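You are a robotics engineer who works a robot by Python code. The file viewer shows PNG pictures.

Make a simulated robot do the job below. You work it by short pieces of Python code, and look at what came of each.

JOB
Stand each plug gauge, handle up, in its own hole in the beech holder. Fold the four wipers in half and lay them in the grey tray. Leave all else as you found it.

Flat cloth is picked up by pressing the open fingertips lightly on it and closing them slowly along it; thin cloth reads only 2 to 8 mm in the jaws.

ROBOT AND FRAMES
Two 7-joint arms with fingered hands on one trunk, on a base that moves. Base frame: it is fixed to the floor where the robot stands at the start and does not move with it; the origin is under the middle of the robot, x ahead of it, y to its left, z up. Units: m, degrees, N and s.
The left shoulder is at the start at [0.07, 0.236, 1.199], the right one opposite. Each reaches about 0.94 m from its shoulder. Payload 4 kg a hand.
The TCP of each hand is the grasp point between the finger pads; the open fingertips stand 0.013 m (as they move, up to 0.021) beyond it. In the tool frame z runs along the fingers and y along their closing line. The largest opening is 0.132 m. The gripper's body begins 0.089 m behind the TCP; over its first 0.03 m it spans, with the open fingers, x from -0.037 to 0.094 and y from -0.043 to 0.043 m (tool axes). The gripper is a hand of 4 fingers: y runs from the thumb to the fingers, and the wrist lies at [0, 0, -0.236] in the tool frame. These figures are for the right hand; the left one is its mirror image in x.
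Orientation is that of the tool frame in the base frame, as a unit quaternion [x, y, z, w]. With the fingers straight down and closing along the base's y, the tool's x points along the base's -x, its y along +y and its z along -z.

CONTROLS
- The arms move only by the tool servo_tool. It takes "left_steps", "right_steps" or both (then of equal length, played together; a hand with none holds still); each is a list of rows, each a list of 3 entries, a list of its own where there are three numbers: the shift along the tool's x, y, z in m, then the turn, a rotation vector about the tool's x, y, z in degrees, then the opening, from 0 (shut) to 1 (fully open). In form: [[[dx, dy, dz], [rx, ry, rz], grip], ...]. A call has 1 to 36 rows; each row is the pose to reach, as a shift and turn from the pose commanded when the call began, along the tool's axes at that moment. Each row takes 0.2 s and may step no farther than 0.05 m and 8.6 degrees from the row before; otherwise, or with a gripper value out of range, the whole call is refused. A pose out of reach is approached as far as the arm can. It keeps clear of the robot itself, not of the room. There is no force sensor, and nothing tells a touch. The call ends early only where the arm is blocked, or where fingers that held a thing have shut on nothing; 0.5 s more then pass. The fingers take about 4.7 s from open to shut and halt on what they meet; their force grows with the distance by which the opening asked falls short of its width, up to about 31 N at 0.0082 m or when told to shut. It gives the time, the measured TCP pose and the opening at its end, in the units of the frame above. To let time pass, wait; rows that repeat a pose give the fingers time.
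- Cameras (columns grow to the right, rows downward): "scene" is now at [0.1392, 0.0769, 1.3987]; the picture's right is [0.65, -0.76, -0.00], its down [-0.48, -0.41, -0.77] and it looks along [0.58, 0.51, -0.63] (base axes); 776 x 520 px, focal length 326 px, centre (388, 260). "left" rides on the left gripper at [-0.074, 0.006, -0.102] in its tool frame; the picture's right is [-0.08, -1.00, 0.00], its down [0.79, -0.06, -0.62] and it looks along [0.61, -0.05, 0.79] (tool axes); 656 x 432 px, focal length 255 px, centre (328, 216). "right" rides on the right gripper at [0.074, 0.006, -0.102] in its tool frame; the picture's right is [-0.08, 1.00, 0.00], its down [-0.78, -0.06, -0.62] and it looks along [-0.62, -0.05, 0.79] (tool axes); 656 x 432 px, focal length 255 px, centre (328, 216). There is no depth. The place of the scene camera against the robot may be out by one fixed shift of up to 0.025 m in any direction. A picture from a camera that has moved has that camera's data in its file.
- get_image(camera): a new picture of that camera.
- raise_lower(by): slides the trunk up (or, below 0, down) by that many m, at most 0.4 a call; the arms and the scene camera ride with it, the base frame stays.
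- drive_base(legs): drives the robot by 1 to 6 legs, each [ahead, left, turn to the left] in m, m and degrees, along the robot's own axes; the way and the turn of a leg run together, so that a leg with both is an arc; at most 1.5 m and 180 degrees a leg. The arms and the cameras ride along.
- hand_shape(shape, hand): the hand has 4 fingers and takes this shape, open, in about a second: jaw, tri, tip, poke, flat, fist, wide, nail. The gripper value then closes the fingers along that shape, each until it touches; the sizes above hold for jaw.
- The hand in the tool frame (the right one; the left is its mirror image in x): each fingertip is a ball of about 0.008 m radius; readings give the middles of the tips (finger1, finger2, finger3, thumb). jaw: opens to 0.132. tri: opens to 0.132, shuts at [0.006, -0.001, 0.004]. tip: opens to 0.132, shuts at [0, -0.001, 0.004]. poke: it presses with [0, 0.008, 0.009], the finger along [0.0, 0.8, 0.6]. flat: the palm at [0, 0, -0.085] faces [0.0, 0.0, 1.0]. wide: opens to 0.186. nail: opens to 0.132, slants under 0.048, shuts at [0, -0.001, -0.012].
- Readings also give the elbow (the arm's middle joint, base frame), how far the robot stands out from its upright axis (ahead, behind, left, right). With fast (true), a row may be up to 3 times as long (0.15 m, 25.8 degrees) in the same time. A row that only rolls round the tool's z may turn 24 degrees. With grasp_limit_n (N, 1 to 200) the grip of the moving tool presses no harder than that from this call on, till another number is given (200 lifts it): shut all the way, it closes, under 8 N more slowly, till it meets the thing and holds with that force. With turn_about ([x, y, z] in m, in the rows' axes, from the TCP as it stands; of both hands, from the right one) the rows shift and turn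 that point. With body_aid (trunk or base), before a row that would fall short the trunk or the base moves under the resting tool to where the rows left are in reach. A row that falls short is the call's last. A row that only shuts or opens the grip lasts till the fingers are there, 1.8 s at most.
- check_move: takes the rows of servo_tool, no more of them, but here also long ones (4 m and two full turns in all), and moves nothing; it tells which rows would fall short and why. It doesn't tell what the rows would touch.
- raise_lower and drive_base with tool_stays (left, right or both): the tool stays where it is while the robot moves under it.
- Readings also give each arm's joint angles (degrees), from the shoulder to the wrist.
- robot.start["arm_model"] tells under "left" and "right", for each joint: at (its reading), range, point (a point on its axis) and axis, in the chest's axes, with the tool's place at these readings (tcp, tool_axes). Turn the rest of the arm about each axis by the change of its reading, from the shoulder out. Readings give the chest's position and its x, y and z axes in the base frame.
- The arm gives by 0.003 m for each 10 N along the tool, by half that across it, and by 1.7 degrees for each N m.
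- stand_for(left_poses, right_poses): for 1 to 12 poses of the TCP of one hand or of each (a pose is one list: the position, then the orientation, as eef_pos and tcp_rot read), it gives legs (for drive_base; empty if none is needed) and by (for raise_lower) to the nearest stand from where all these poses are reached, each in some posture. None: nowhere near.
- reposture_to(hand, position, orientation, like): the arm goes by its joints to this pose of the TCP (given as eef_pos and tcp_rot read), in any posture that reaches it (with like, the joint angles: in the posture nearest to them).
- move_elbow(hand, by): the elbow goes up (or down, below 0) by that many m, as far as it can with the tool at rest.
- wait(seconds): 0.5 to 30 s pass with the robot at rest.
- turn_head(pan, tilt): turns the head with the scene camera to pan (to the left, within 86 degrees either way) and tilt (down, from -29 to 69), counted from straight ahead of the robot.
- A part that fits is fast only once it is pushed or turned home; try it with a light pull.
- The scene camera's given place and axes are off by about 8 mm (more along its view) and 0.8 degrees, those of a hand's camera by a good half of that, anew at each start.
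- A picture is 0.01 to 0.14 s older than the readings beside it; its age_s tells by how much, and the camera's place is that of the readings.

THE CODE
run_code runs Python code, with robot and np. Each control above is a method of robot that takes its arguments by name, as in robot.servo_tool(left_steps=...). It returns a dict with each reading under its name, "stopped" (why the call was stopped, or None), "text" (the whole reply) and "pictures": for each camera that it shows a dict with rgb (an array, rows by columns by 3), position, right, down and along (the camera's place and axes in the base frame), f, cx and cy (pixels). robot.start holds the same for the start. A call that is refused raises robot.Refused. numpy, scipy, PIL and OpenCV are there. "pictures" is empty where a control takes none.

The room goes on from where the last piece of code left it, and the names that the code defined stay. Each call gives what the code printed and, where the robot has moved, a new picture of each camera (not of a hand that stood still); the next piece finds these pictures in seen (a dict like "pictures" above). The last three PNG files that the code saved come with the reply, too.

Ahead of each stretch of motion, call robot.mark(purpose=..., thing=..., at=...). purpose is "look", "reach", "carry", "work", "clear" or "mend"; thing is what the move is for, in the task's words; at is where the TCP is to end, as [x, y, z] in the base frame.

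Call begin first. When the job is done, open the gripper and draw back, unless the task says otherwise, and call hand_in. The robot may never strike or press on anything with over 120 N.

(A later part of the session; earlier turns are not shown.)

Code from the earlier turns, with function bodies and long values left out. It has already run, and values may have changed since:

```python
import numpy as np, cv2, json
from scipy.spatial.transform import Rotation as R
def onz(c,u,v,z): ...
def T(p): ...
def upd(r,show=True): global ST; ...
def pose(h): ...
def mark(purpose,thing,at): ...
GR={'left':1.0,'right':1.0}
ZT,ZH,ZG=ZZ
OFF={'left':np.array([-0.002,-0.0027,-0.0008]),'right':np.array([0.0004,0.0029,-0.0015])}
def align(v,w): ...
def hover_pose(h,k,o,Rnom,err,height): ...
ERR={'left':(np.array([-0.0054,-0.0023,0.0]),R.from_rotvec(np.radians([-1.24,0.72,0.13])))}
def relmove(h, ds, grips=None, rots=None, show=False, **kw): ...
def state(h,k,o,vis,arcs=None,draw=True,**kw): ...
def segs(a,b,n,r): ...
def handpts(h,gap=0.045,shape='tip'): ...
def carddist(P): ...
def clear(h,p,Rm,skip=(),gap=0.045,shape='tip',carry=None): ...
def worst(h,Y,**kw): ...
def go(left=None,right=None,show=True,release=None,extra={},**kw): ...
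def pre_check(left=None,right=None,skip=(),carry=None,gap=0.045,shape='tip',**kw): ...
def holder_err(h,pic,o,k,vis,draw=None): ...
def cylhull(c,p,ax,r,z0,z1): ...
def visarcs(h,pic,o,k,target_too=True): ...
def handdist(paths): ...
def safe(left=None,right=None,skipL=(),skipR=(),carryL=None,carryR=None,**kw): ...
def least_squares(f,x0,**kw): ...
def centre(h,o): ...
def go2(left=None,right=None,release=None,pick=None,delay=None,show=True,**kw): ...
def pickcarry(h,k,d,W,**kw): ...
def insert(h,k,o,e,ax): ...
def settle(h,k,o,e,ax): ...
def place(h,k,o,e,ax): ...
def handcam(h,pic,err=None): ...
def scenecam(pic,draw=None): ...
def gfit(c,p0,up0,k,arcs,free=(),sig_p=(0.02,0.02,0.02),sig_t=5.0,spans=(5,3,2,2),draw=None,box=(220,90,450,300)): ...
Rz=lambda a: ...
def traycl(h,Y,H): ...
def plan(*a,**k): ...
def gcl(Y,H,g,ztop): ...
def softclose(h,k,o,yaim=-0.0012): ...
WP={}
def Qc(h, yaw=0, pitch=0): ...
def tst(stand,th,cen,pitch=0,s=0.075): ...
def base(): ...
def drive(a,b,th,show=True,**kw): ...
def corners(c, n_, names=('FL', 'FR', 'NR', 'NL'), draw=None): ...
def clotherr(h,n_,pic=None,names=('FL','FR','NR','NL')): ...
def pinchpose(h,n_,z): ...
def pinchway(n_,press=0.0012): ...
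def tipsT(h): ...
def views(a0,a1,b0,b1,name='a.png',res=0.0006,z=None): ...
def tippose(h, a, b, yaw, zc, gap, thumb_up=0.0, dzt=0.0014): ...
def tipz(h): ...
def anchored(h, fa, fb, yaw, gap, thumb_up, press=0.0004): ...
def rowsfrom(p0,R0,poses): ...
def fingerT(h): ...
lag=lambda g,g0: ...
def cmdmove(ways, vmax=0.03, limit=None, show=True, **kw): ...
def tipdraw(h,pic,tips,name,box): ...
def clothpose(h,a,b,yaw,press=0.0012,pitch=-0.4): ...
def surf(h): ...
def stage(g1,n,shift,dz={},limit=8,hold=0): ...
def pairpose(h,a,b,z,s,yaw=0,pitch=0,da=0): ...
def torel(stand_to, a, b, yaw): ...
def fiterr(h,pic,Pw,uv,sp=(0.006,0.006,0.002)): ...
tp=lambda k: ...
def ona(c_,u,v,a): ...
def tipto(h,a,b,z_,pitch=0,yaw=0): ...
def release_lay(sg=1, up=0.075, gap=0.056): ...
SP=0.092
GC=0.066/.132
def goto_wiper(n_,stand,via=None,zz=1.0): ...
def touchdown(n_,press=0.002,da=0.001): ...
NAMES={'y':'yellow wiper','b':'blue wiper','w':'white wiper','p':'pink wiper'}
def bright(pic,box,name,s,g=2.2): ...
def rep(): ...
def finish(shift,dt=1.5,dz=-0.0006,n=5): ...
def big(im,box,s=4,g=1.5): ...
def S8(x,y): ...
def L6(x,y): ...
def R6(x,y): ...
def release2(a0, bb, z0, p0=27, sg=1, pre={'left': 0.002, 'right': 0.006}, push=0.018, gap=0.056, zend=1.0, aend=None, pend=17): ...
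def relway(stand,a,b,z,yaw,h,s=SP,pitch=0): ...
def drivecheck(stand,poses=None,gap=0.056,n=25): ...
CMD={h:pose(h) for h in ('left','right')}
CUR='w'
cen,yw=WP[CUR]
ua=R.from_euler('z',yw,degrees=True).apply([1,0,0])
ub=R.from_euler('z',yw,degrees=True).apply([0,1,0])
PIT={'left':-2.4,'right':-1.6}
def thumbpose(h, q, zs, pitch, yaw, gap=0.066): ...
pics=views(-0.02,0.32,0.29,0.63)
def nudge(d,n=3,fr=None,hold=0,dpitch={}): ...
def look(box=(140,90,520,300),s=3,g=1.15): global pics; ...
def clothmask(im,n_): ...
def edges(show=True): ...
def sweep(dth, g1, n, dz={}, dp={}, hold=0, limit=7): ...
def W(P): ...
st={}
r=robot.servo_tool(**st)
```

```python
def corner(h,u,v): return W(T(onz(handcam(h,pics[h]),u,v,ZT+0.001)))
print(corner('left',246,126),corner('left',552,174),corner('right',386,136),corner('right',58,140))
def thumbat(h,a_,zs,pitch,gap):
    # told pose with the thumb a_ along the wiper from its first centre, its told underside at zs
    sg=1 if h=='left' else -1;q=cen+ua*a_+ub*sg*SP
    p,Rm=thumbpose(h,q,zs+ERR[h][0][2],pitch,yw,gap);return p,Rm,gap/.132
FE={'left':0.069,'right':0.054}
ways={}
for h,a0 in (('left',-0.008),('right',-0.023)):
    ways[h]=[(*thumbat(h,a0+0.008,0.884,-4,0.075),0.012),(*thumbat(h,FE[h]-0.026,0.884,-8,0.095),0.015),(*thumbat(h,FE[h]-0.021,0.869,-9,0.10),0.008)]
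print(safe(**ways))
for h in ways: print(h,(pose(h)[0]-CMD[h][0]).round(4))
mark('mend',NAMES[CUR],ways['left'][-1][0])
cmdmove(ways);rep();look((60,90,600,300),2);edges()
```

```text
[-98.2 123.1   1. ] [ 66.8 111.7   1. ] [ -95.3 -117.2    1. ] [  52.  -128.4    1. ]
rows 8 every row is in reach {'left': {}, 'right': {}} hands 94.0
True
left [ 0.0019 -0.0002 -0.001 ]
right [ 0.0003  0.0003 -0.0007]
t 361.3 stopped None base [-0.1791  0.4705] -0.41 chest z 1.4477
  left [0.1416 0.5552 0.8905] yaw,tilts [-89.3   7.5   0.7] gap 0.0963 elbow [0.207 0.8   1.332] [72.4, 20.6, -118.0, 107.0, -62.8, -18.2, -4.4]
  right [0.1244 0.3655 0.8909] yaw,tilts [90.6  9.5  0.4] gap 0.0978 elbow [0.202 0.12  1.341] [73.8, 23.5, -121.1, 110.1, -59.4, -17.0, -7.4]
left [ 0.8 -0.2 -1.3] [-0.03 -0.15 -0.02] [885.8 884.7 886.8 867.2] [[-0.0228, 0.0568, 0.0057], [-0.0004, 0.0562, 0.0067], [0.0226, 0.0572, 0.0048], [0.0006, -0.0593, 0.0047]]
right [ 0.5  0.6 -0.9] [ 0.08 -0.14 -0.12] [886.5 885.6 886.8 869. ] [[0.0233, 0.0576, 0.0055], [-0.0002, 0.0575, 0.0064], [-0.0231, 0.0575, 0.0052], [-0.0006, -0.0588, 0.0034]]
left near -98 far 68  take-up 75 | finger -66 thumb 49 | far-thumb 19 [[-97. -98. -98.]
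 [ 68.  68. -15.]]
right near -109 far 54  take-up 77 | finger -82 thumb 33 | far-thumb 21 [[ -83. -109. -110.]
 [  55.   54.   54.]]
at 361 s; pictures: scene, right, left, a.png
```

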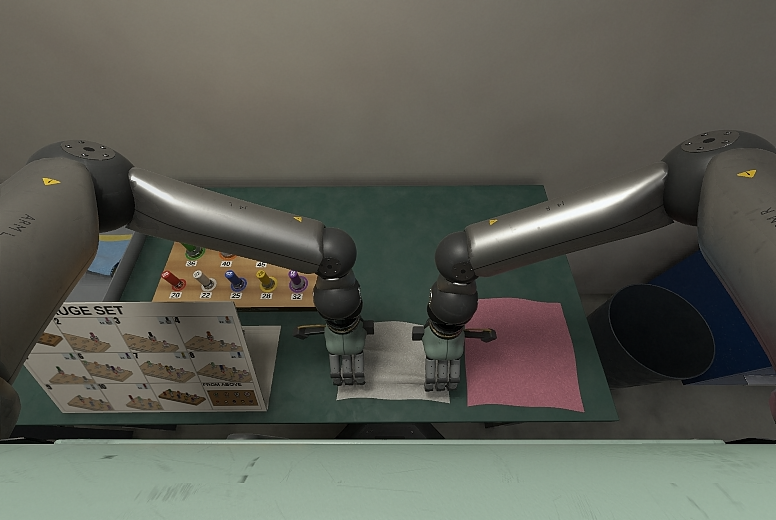

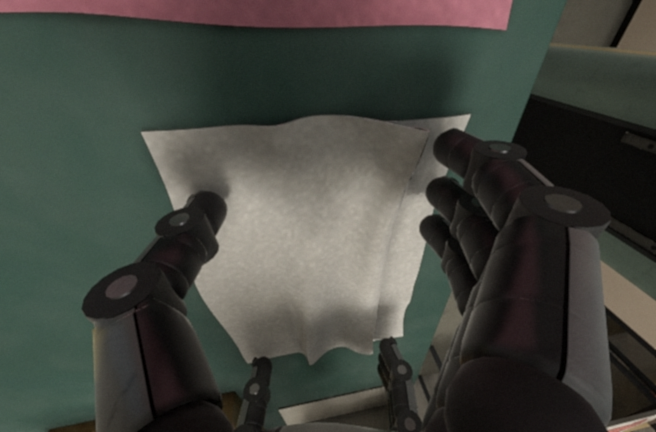

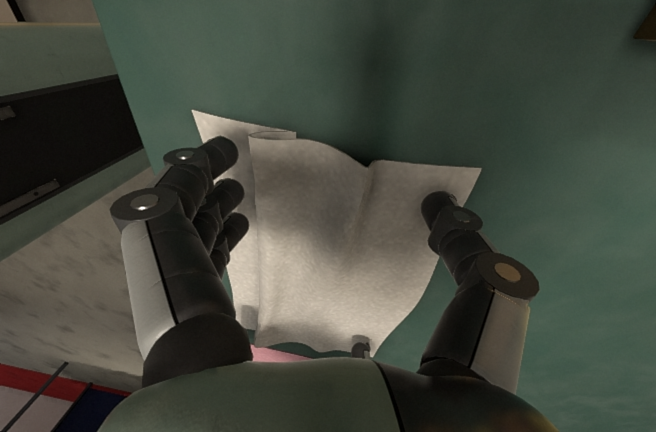

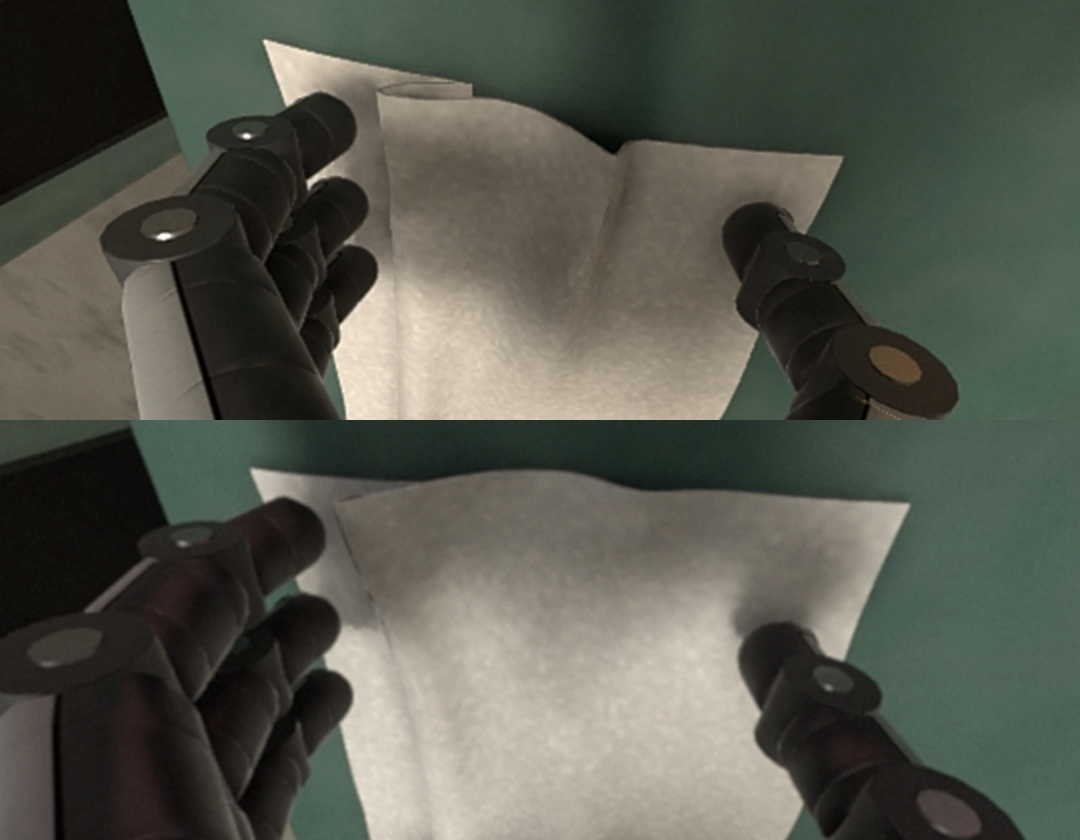

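```python
st={}
for h,dz,d in (('left',-0.0065,0.081),('right',-0.0073,0.090)):
    p0,R0=CMD[h];P=[(p0+[0,0,dz*0.6],R0,GR[h]),(p0+[0,0,dz],R0,GR[h])]
    for f in (0.05,0.16,0.32,0.5,0.68,0.84,0.95,1.0): P.append((p0+[0,0,dz]+(ua*d+ub*0.005)*f,R0,GR[h]))
    st[h+'_steps']=rowsfrom(p0,R0,P);CMD[h]=P[-1][:2]
    print(h,worst(h,[np.r_[p,Rm.as_quat()] for p,Rm,_ in P],gap=0.1))
mark('mend',NAMES[CUR],CMD['left'][0])
r=robot.servo_tool(**st);upd(r,False);rep();pics=views(-0.02,0.34,0.29,0.63)
```

```text
left {}
right {}
left [ 0.9 -0.1 -1.1] [ 0.14 -0.16  0.06] [879.2 879.5 880.4 863.2] [[-0.0227, 0.0585, 0.0063], [0.0003, 0.0579, 0.0059], [0.0226, 0.0572, 0.0048], [-0.0004, -0.0588, 0.0025]]
right [0.7 0.3 0. ] [ 0.07 -0.3  -0.12] [879.9 879.1 880.  863. ] [[0.0233, 0.0576, 0.0055], [-0.0002, 0.0575, 0.0064], [-0.0229, 0.0573, 0.0055], [-0.0002, -0.0598, 0.003]]
at 364 s; pictures: scene, right, left, a.png
```

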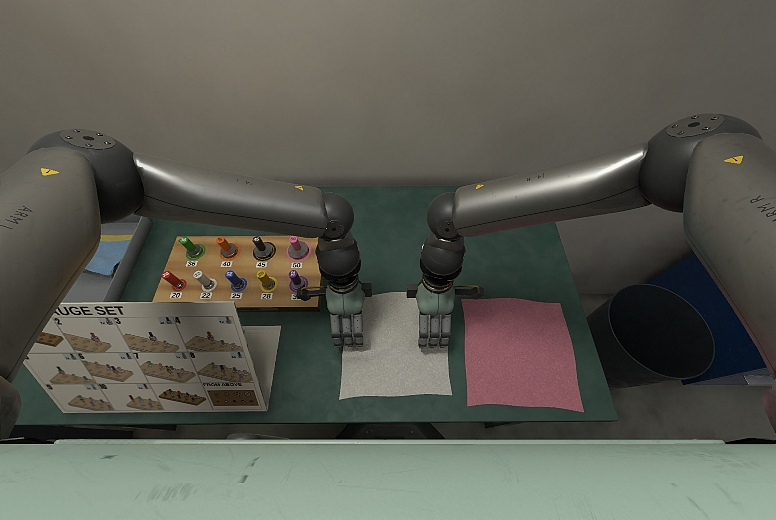

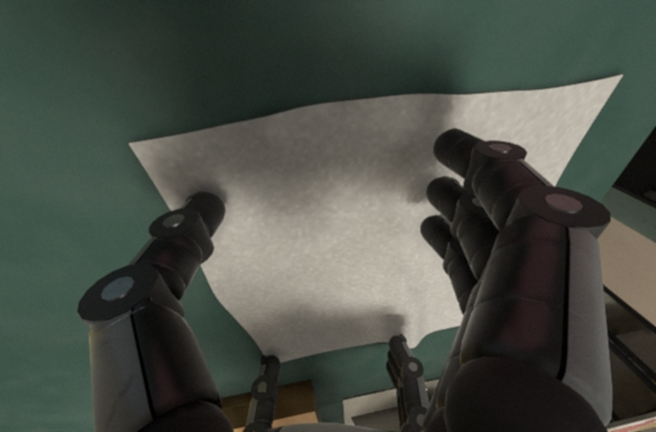

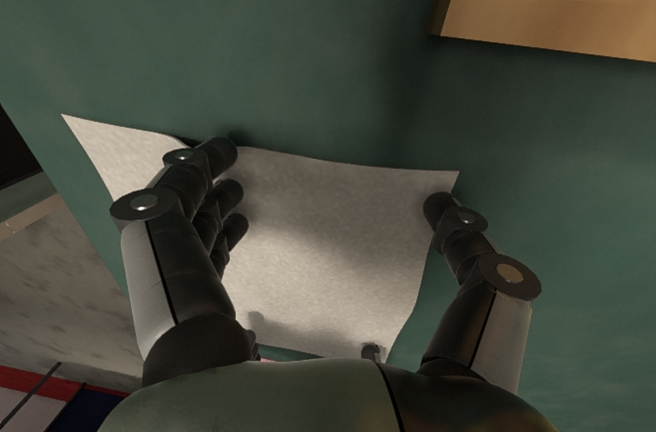

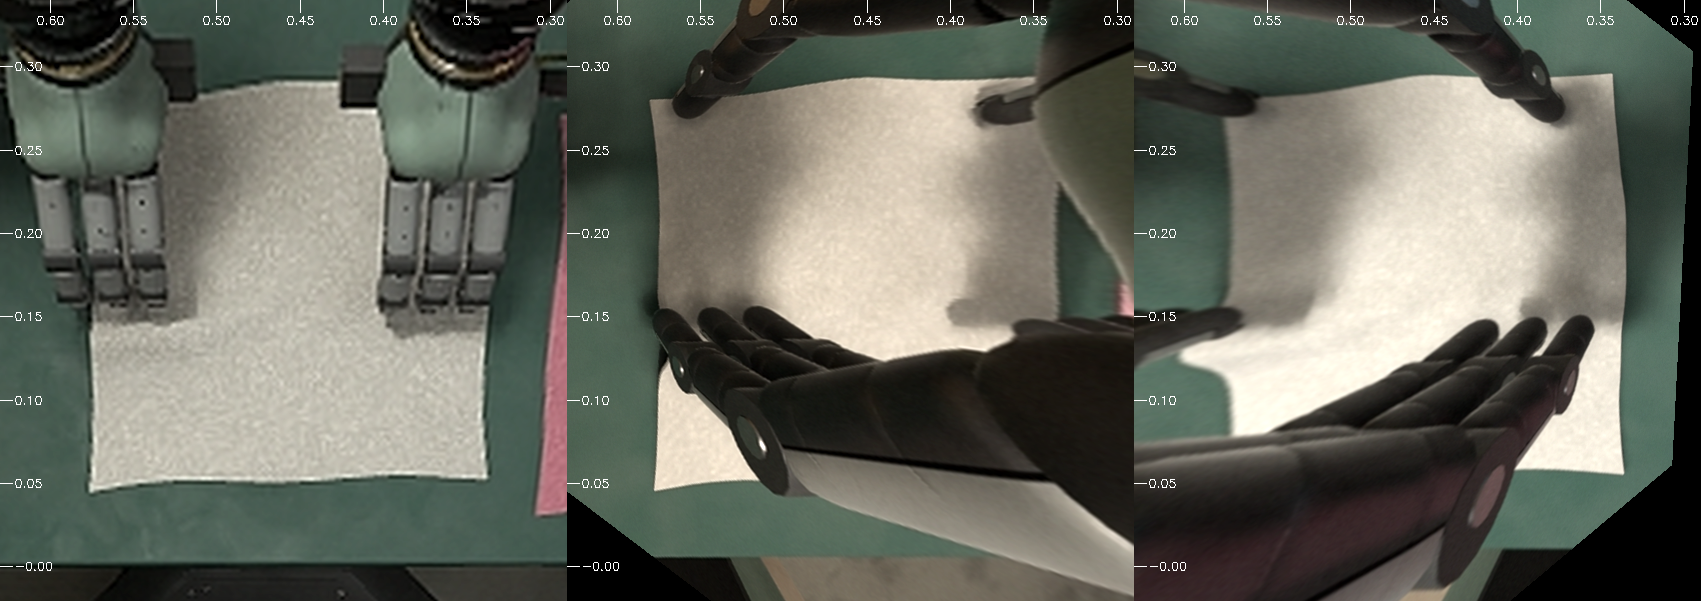

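```python
p0,R0=CMD['left'];dz=np.array([0,0,-0.0018])
P=[(p0+dz-ua*0.002,R0,GR['left']),(p0+dz*1.1+ua*0.003,R0,GR['left']),(p0+dz*1.1+ua*0.010,R0,GR['left']),(p0+dz*1.1+ua*0.015,R0,GR['left'])]
r=robot.servo_tool(left_steps=rowsfrom(p0,R0,P));CMD['left']=P[-1][:2];upd(r,False);rep();pics=views(-0.02,0.34,0.29,0.63)
```

```text
left [-0.1 -0.6  1. ] [ 0.13 -0.32  0.06] [879.2 879.4 880.3 862.7] [[-0.0227, 0.0585, 0.0063], [0.0003, 0.0579, 0.0059], [0.0226, 0.0572, 0.0048], [0.0003, -0.0573, 0.0035]]
right [ 0.2  0.2 -0.1] [ 0.07 -0.3  -0.12] [879.8 879.  879.9 863.4] [[0.0233, 0.0576, 0.0055], [-0.0002, 0.0575, 0.0064], [-0.0229, 0.0573, 0.0055], [0.0003, -0.0613, 0.0023]]
at 365 s; pictures: scene, left, a.png
```

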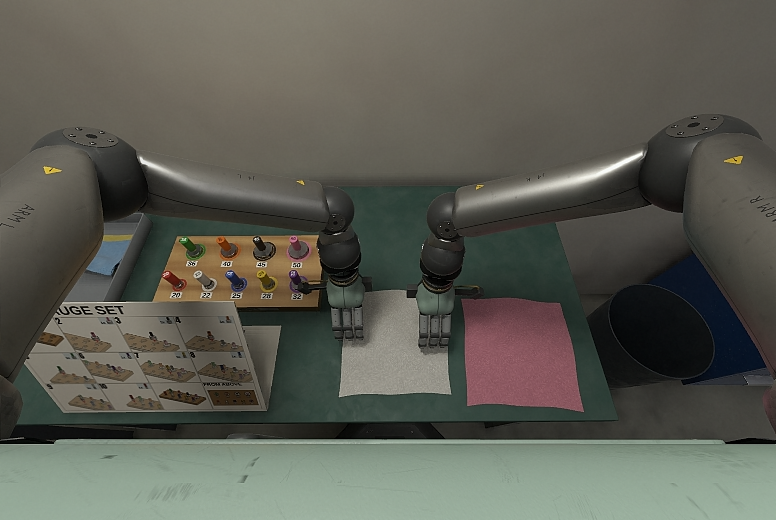

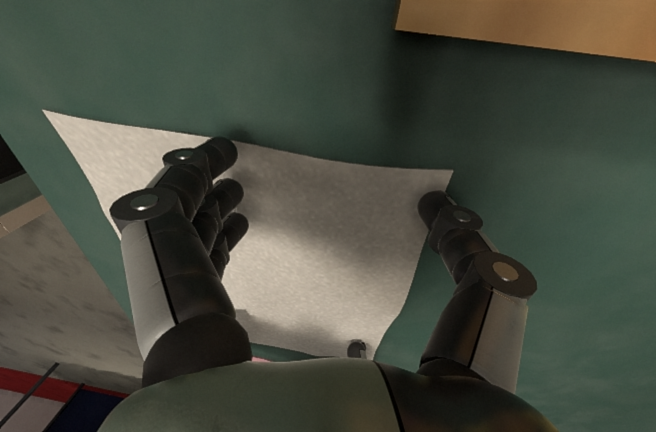

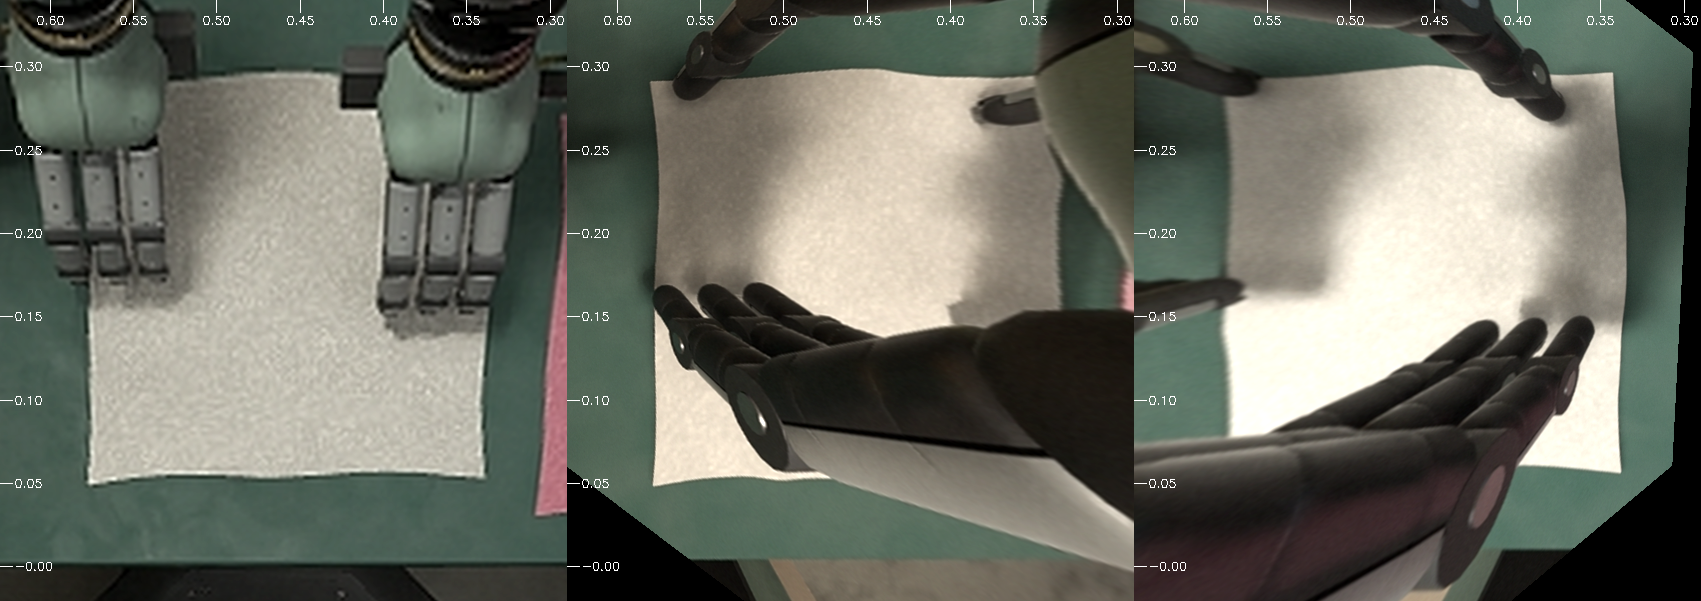

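```python
C4={k:T(onz(handcam(h,pics[h]),u,v,ZT+0.001)) for k,(h,u,v) in {'FL':('left',452,170),'NL':('left',42,109),'FR':('right',128,142),'NR':('right',623,74)}.items()}
print({k:v.round(4) for k,v in C4.items()})
cen=np.mean(list(C4.values()),0);v=C4['FL']+C4['FR']-C4['NL']-C4['NR'];v2=C4['FL']+C4['NL']-C4['FR']-C4['NR']
yw=(np.degrees(np.arctan2(v[1],v[0]))+np.degrees(np.arctan2(-v2[0],v2[1])))/2;print(cen,yw)
WP['w']=(cen,yw);ua=R.from_euler('z',yw,degrees=True).apply([1,0,0]);ub=R.from_euler('z',yw,degrees=True).apply([0,1,0])
ways={}
for h in ('left','right'):
    a0=(fingerT(h)[3]-cen)@ua
    ways[h]=[(*thumbat(h,a0-0.002,0.872,-9,0.097),0.008),(*thumbat(h,(a0+0.046)/2,0.878,-5.5,0.08),0.016),(*thumbat(h,0.047,0.872,PIT[h]-0.3*(h=='right'),0.066),0.014),(*thumbat(h,0.046,0.8665,PIT[h]-0.3*(h=='right'),0.066),0.006)]
mark('reach',NAMES[CUR],ways['left'][-1][0])
cmdmove(ways);rep();look();edges()
```

```text
{'FL': array([0.2906, 0.5804, 0.8628]), 'NL': array([0.0489, 0.5791, 0.8628]), 'FR': array([0.2954, 0.3426, 0.8628]), 'NR': array([0.0558, 0.3359, 0.8628])}
[0.1726 0.4595 0.8628] 1.1660944370549464
t 367.5 stopped None base [-0.1791  0.4705] -0.41 chest z 1.4473
  left [0.1803 0.5527 0.8805] yaw,tilts [-89.2   1.2   0.8] gap 0.0659 elbow [0.21  0.796 1.333] [72.7, 19.8, -118.9, 104.1, -60.4, -23.1, -6.5]
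  right [0.1779 0.3632 0.881 ] yaw,tilts [90.7  2.6  0.3] gap 0.0658 elbow [0.203 0.121 1.345] [74.8, 23.2, -121.6, 105.8, -56.7, -20.8, -11.4]
left [ 0.8 -0.5 -1.3] [-0.04  0.11 -0.1 ] [870.2 868.8 869.7 866.4] [[-0.0232, 0.0411, 0.0043], [0.0003, 0.0409, 0.0057], [0.0228, 0.041, 0.0048], [0.0001, -0.043, 0.0027]]
right [-0.2  0.2 -0.4] [-0.06  0.05 -0.23] [869.6 869.7 869.5 866.2] [[0.0226, 0.0403, 0.005], [0.0, 0.0397, 0.0049], [-0.0228, 0.0413, 0.0051], [0.0006, -0.0434, 0.0038]]
left near -111 far 128  take-up 2 | finger -37 thumb 47 | far-thumb 81 [[-110. -111. -112.]
 [ 128.  128.  128.]]
right near -118 far 121  take-up 2 | finger -36 thumb 47 | far-thumb 74 [[-117. -118. -118.]
 [ 121.  121.  121.]]
at 368 s; pictures: scene, right, left, a.png
```

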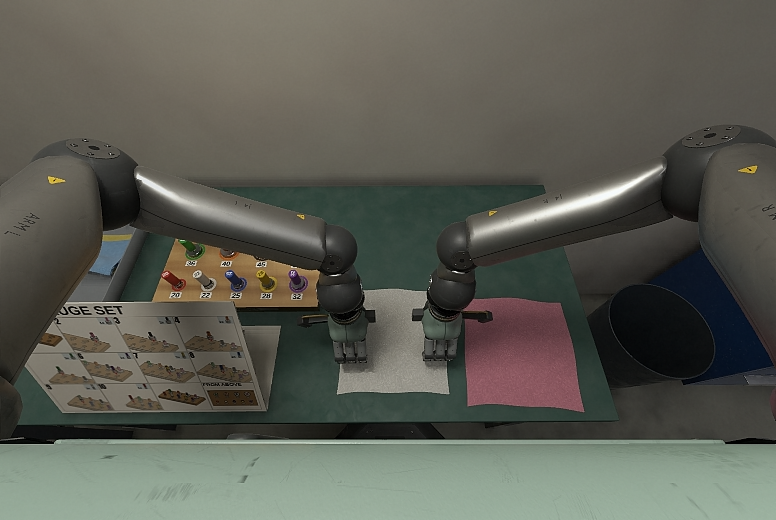

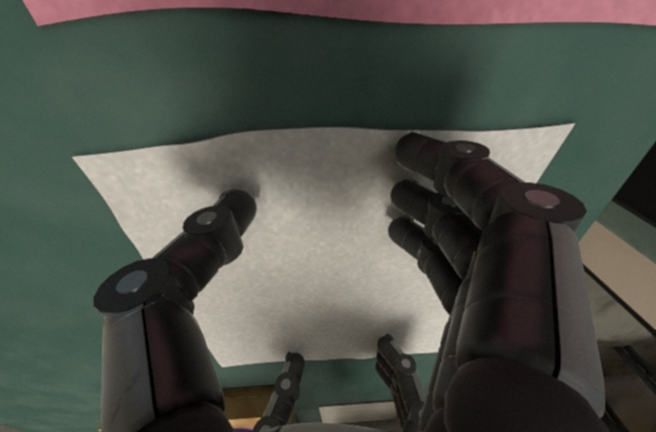

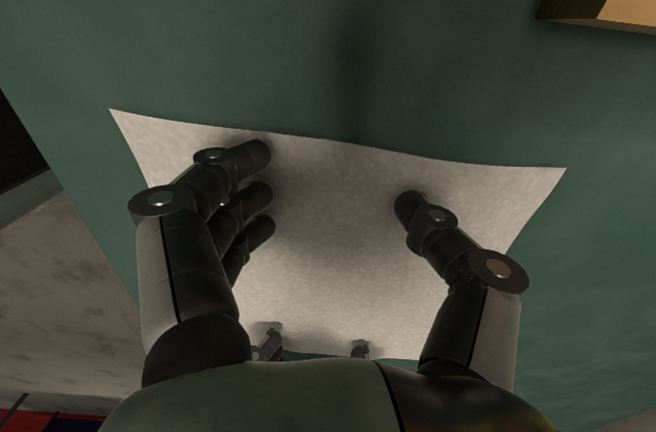

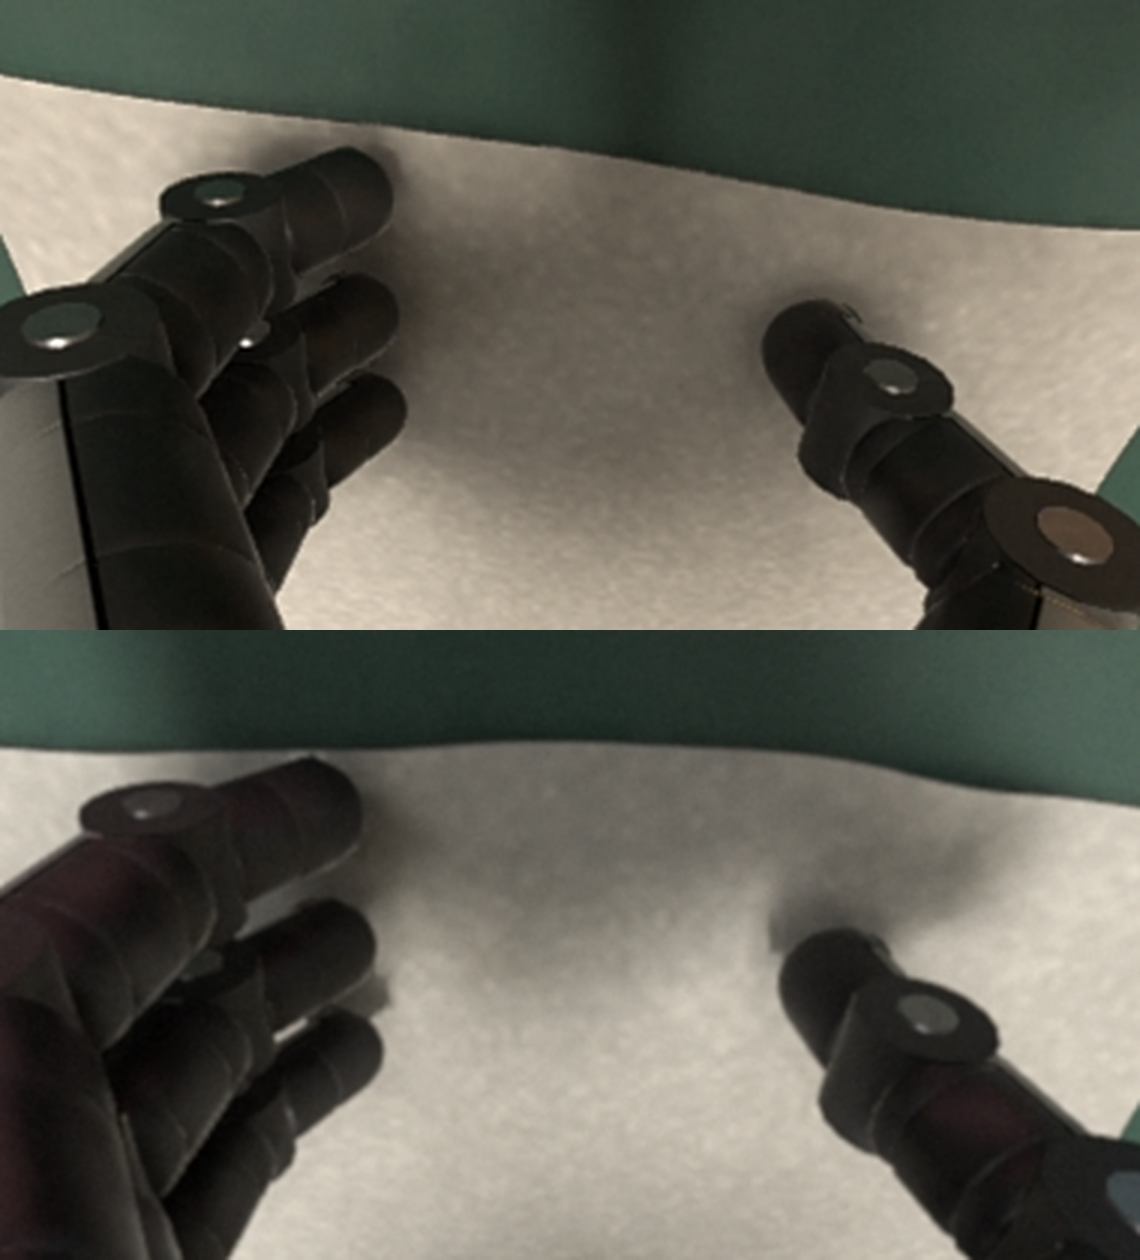

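```python
def press_sweep(dz,da,D=0.036,g1=0.058):
    st={}
    for h in ('left','right'):
        p0,R0=CMD[h];g0=GR[h]*.132;p1=p0+ua*da[h]+[0,0,dz[h]]
        P=[(p0+ua*da[h]+[0,0,dz[h]*0.55],R0,GR[h]),(p1,R0,GR[h])]
        for f in (0.08,0.2,0.35,0.51,0.67,0.84,1.0):
            g=g0+(g1-g0)*max(0,(f-0.35)/0.65)
            P.append((p1-ua*(D*f-(g0-g)/2),R0,g/.132))
        st[h+'_steps']=rowsfrom(p0,R0,P);CMD[h]=P[-1][:2];GR[h]=P[-1][2]
    mark('work',NAMES[CUR],CMD['left'][0])
    r=robot.servo_tool(**st,grasp_limit_n=7);upd(r,False);rep();return r
press_sweep({'left':-0.0055,'right':-0.0046},{'left':0.006,'right':0.0})
look();edges()
```

```text
left [ 0.9 -0.2  0. ] [-0.14 -0.13 -0.17] [864.9 865.3 864.4 861.3] [[-0.0241, 0.0366, 0.005], [-0.0002, 0.0369, 0.0047], [0.0225, 0.037, 0.0056], [0.0004, -0.0411, 0.0039]]
right [ 0.2  0.5 -0. ] [-0.07 -0.11 -0.23] [865.3 865.5 863.4 861.7] [[0.0227, 0.0368, 0.0049], [-0.0003, 0.0377, 0.0047], [-0.0231, 0.0377, 0.0068], [-0.0001, -0.0398, 0.0044]]
left near -111 far 98  take-up 32 | finger -58 thumb 20 | far-thumb 78 [[-111. -111. -111.]
 [  98.   98.   97.]]
right near -118 far 90  take-up 32 | finger -66 thumb 12 | far-thumb 78 [[-118. -118. -119.]
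 [  90.   90.   90.]]
at 370 s; pictures: scene, right, left, a.png
```

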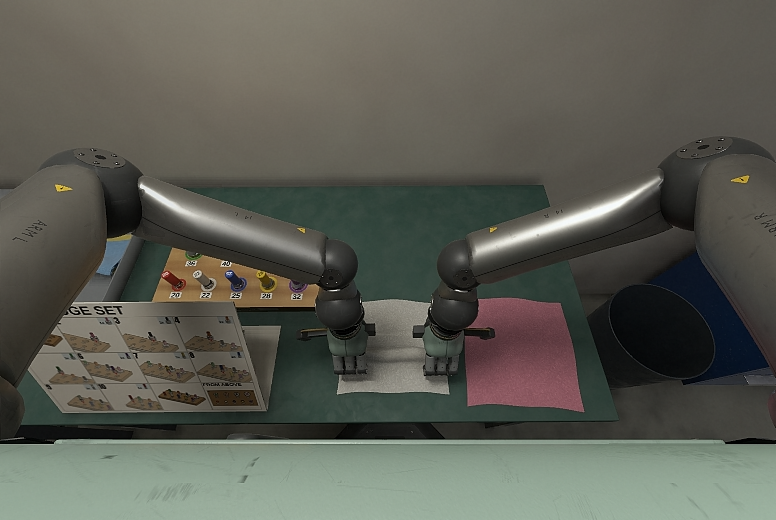

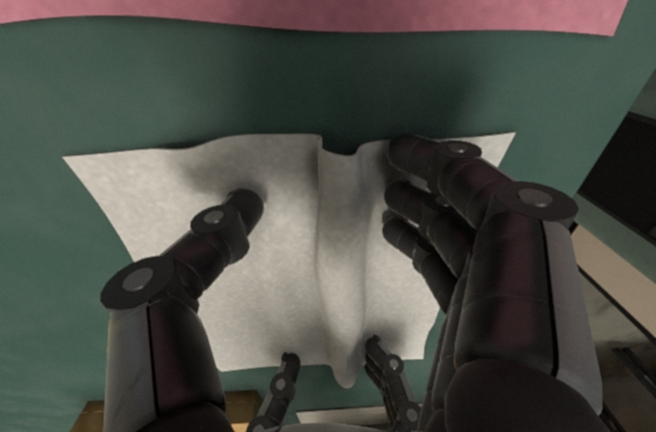

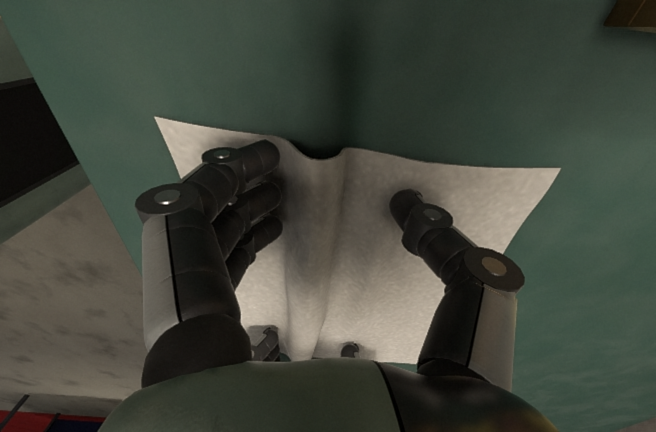

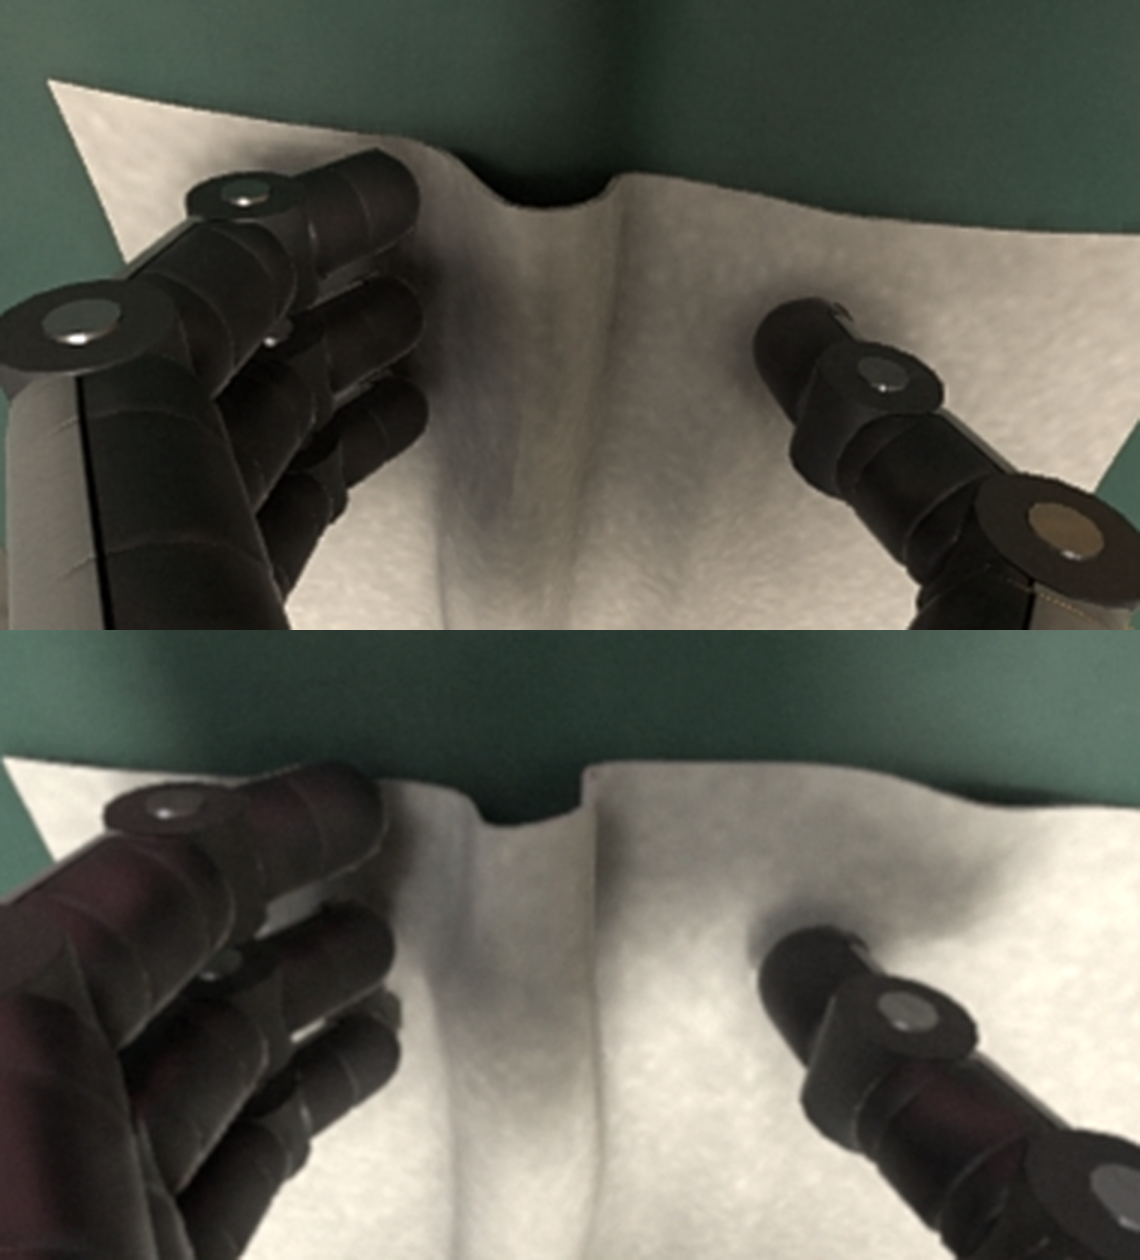

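```python
def tipmodel(g):
    return np.array([0,g/2+0.008,np.interp(g,[0,0.016,0.058,0.1],[0.0046,0.0042,0.005,0.0057])]),np.array([0,-(g/2+0.0095),np.interp(g,[0,0.016,0.04,0.058,0.1],[0.0012,0.002,0.003,0.004,0.004])])
def twopose(h,ath,g,zt,zf):
    # pose (as CMD) with the thumb at ath along the wiper, and the undersides of thumb and fingers at zt, zf (mm, as surf reads)
    f_,t_=tipmodel(g);sg=1 if h=='left' else -1
    pit=least_squares(lambda x:[(Qc(h,yw,x[0]).apply(f_-t_)[2]-((zf+7.8)-(zt+9.5))/1000)*1000],[0.0]).x[0]
    Rt=Qc(h,yw,pit);q=cen+ua*ath+ub*sg*SP
    pt=np.array([q[0],q[1],(zt+9.5)/1000+ERR[h][0][2]])-Rt.apply(t_)
    return pt-ERR[h][0]-OFF[h],ERR[h][1].inv()*Rt,g/.132
def state(h):
    f_,t_=tipmodel(GR[h]*.132);p,Rm=CMD[h];p=p+OFF[h];Rt=ERR[h][1]*Rm
    th=p+Rt.apply(t_);fi=p+Rt.apply(f_)
    return round((th+ERR[h][0]-cen)@ua,4),GR[h]*.132,round(th[2]*1000-9.5,1),round(fi[2]*1000-7.8,1)
def twomove(keys,n,limit=7,hold=0):
    # keys: {hand: [(ath,gap,zt,zf),...]}, n rows per stretch
    st={}
    for h in keys:
        k0=np.array(state(h));P=[]
        for k1,m in zip(keys[h],n):
            k1=np.array(k1,float)
            for f in np.linspace(0,1,m+1)[1:]: P.append(twopose(h,*(k0+(k1-k0)*f)))
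            k0=k1
        P+=[P[-1]]*hold
        st[h+'_steps']=rowsfrom(*CMD[h],P);CMD[h]=P[-1][:2];GR[h]=P[-1][2]
    r=robot.servo_tool(**st,grasp_limit_n=limit);upd(r,False)
    if r['stopped']:
        print('STOPPED',r['stopped'])
        for h in keys: CMD[h]=pose(h)
    rep();print([ST[h+'_finger_gap'] for h in ('left','right')]);return r
OFF={'left':np.array([0.0,0,-0.0011]),'right':np.array([0,0,-0.0005])}
for h in ('left','right'):
    s=state(h);p,Rm,g=twopose(h,*s);print(h,s,((p-CMD[h][0])*1000).round(1),np.degrees((Rm*CMD[h][1].inv()).as_rotvec()).round(2))
```

```text
left (np.float64(0.016), 0.058, np.float64(860.1), np.float64(863.9)) [-0. -0.  0.] [ 0.   -0.05 -0.  ]
right (np.float64(0.01), 0.058, np.float64(861.5), np.float64(864.7)) [-0. -0. -0.] [ 0. -0. -0.]
at 370 s; pictures: none, as the robot has not moved
```

```python
twomove({'left':[(0.016,0.058,860.3,862.2),(0.018,0.038,860.3,862.3)],'right':[(0.010,0.058,861.4,862.7),(0.011,0.038,861.4,862.7)]},[1,4],hold=1)
look();edges()
```

```text
left [-1.3 -0.5  0.2] [ 0.02  0.2  -0.17] [863.9 862.9 863.  861.8] [[-0.0227, 0.0283, 0.0044], [-0.001, 0.0245, 0.0053], [0.0232, 0.0246, 0.0052], [0.0, -0.0236, 0.0028]]
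right [-0.3  0.1 -0.3] [-0.27 -0.03 -0.22] [864.2 863.8 862.4 862.7] [[0.0229, 0.0257, 0.0034], [0.0003, 0.025, 0.0037], [-0.0229, 0.024, 0.0049], [-0.0004, -0.0218, 0.002]]
[0.035, 0.035]
left near -91 far 86  take-up 64 | finger -36 thumb 12 | far-thumb 74 [[-90. -91. -92.]
 [ 86.  86.  86.]]
right near -101 far 80  take-up 59 | finger -43 thumb 4 | far-thumb 76 [[-101. -101. -102.]
 [  80.   80.   80.]]
at 372 s; pictures: scene, right, left, a.png
```

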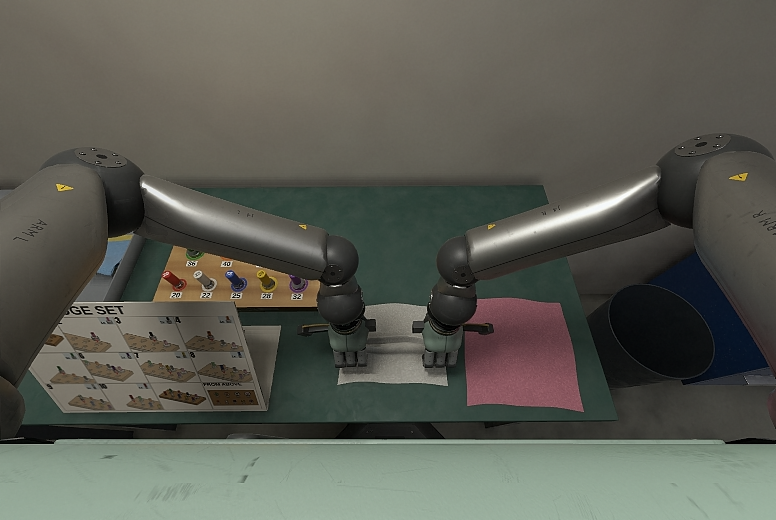

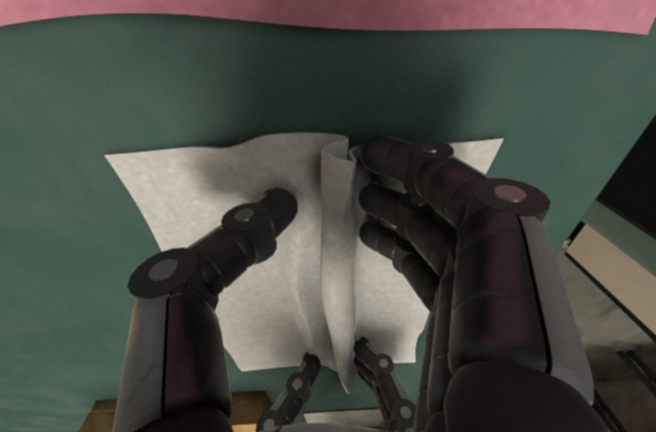

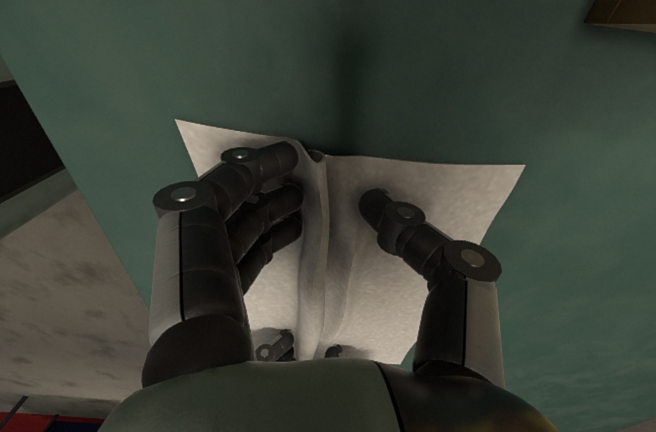

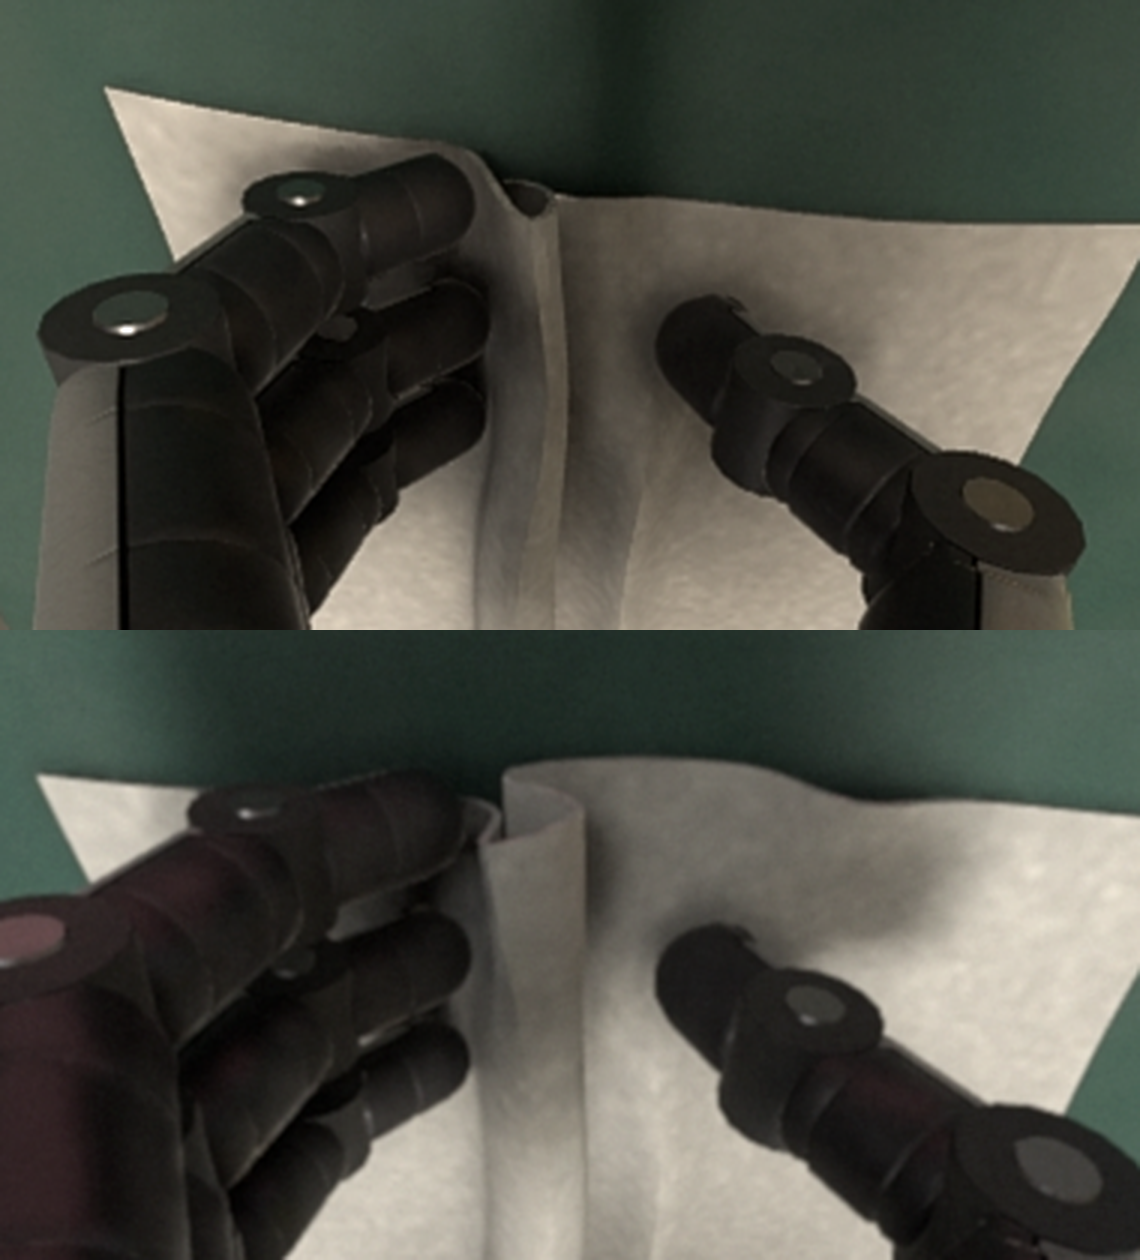

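```python
mark('mend',NAMES[CUR],CMD['left'][0])
twomove({'left':[(0.030,0.078,860.3,862.2)],'right':[(0.023,0.078,861.3,862.5)]},[8],hold=1)
look();edges()
```

```text
left [ 0.   0.1 -0.9] [-0.32  0.15 -0.25] [864.5 863.2 864.5 862.6] [[-0.0225, 0.0576, 0.0034], [0.0004, 0.056, 0.0048], [0.0231, 0.0555, 0.0037], [-0.0003, -0.0554, 0.0017]]
right [-0.5  0.2 -0. ] [-0.26 -0.08 -0.22] [863.2 863.5 863.1 862.5] [[0.0229, 0.0503, 0.0052], [0.0005, 0.049, 0.0048], [-0.023, 0.0457, 0.005], [0.0, -0.0475, 0.0034]]
[0.089, 0.0782]
left near -119 far 102  take-up 20 | finger -74 thumb 37 | far-thumb 65 [[-118. -119. -120.]
 [ 102.  102.  101.]]
right near -119 far 85  take-up 37 | finger -75 thumb 22 | far-thumb 63 [[-119. -119. -119.]
 [  85.   85.   85.]]
at 375 s; pictures: scene, right, left, a.png
```

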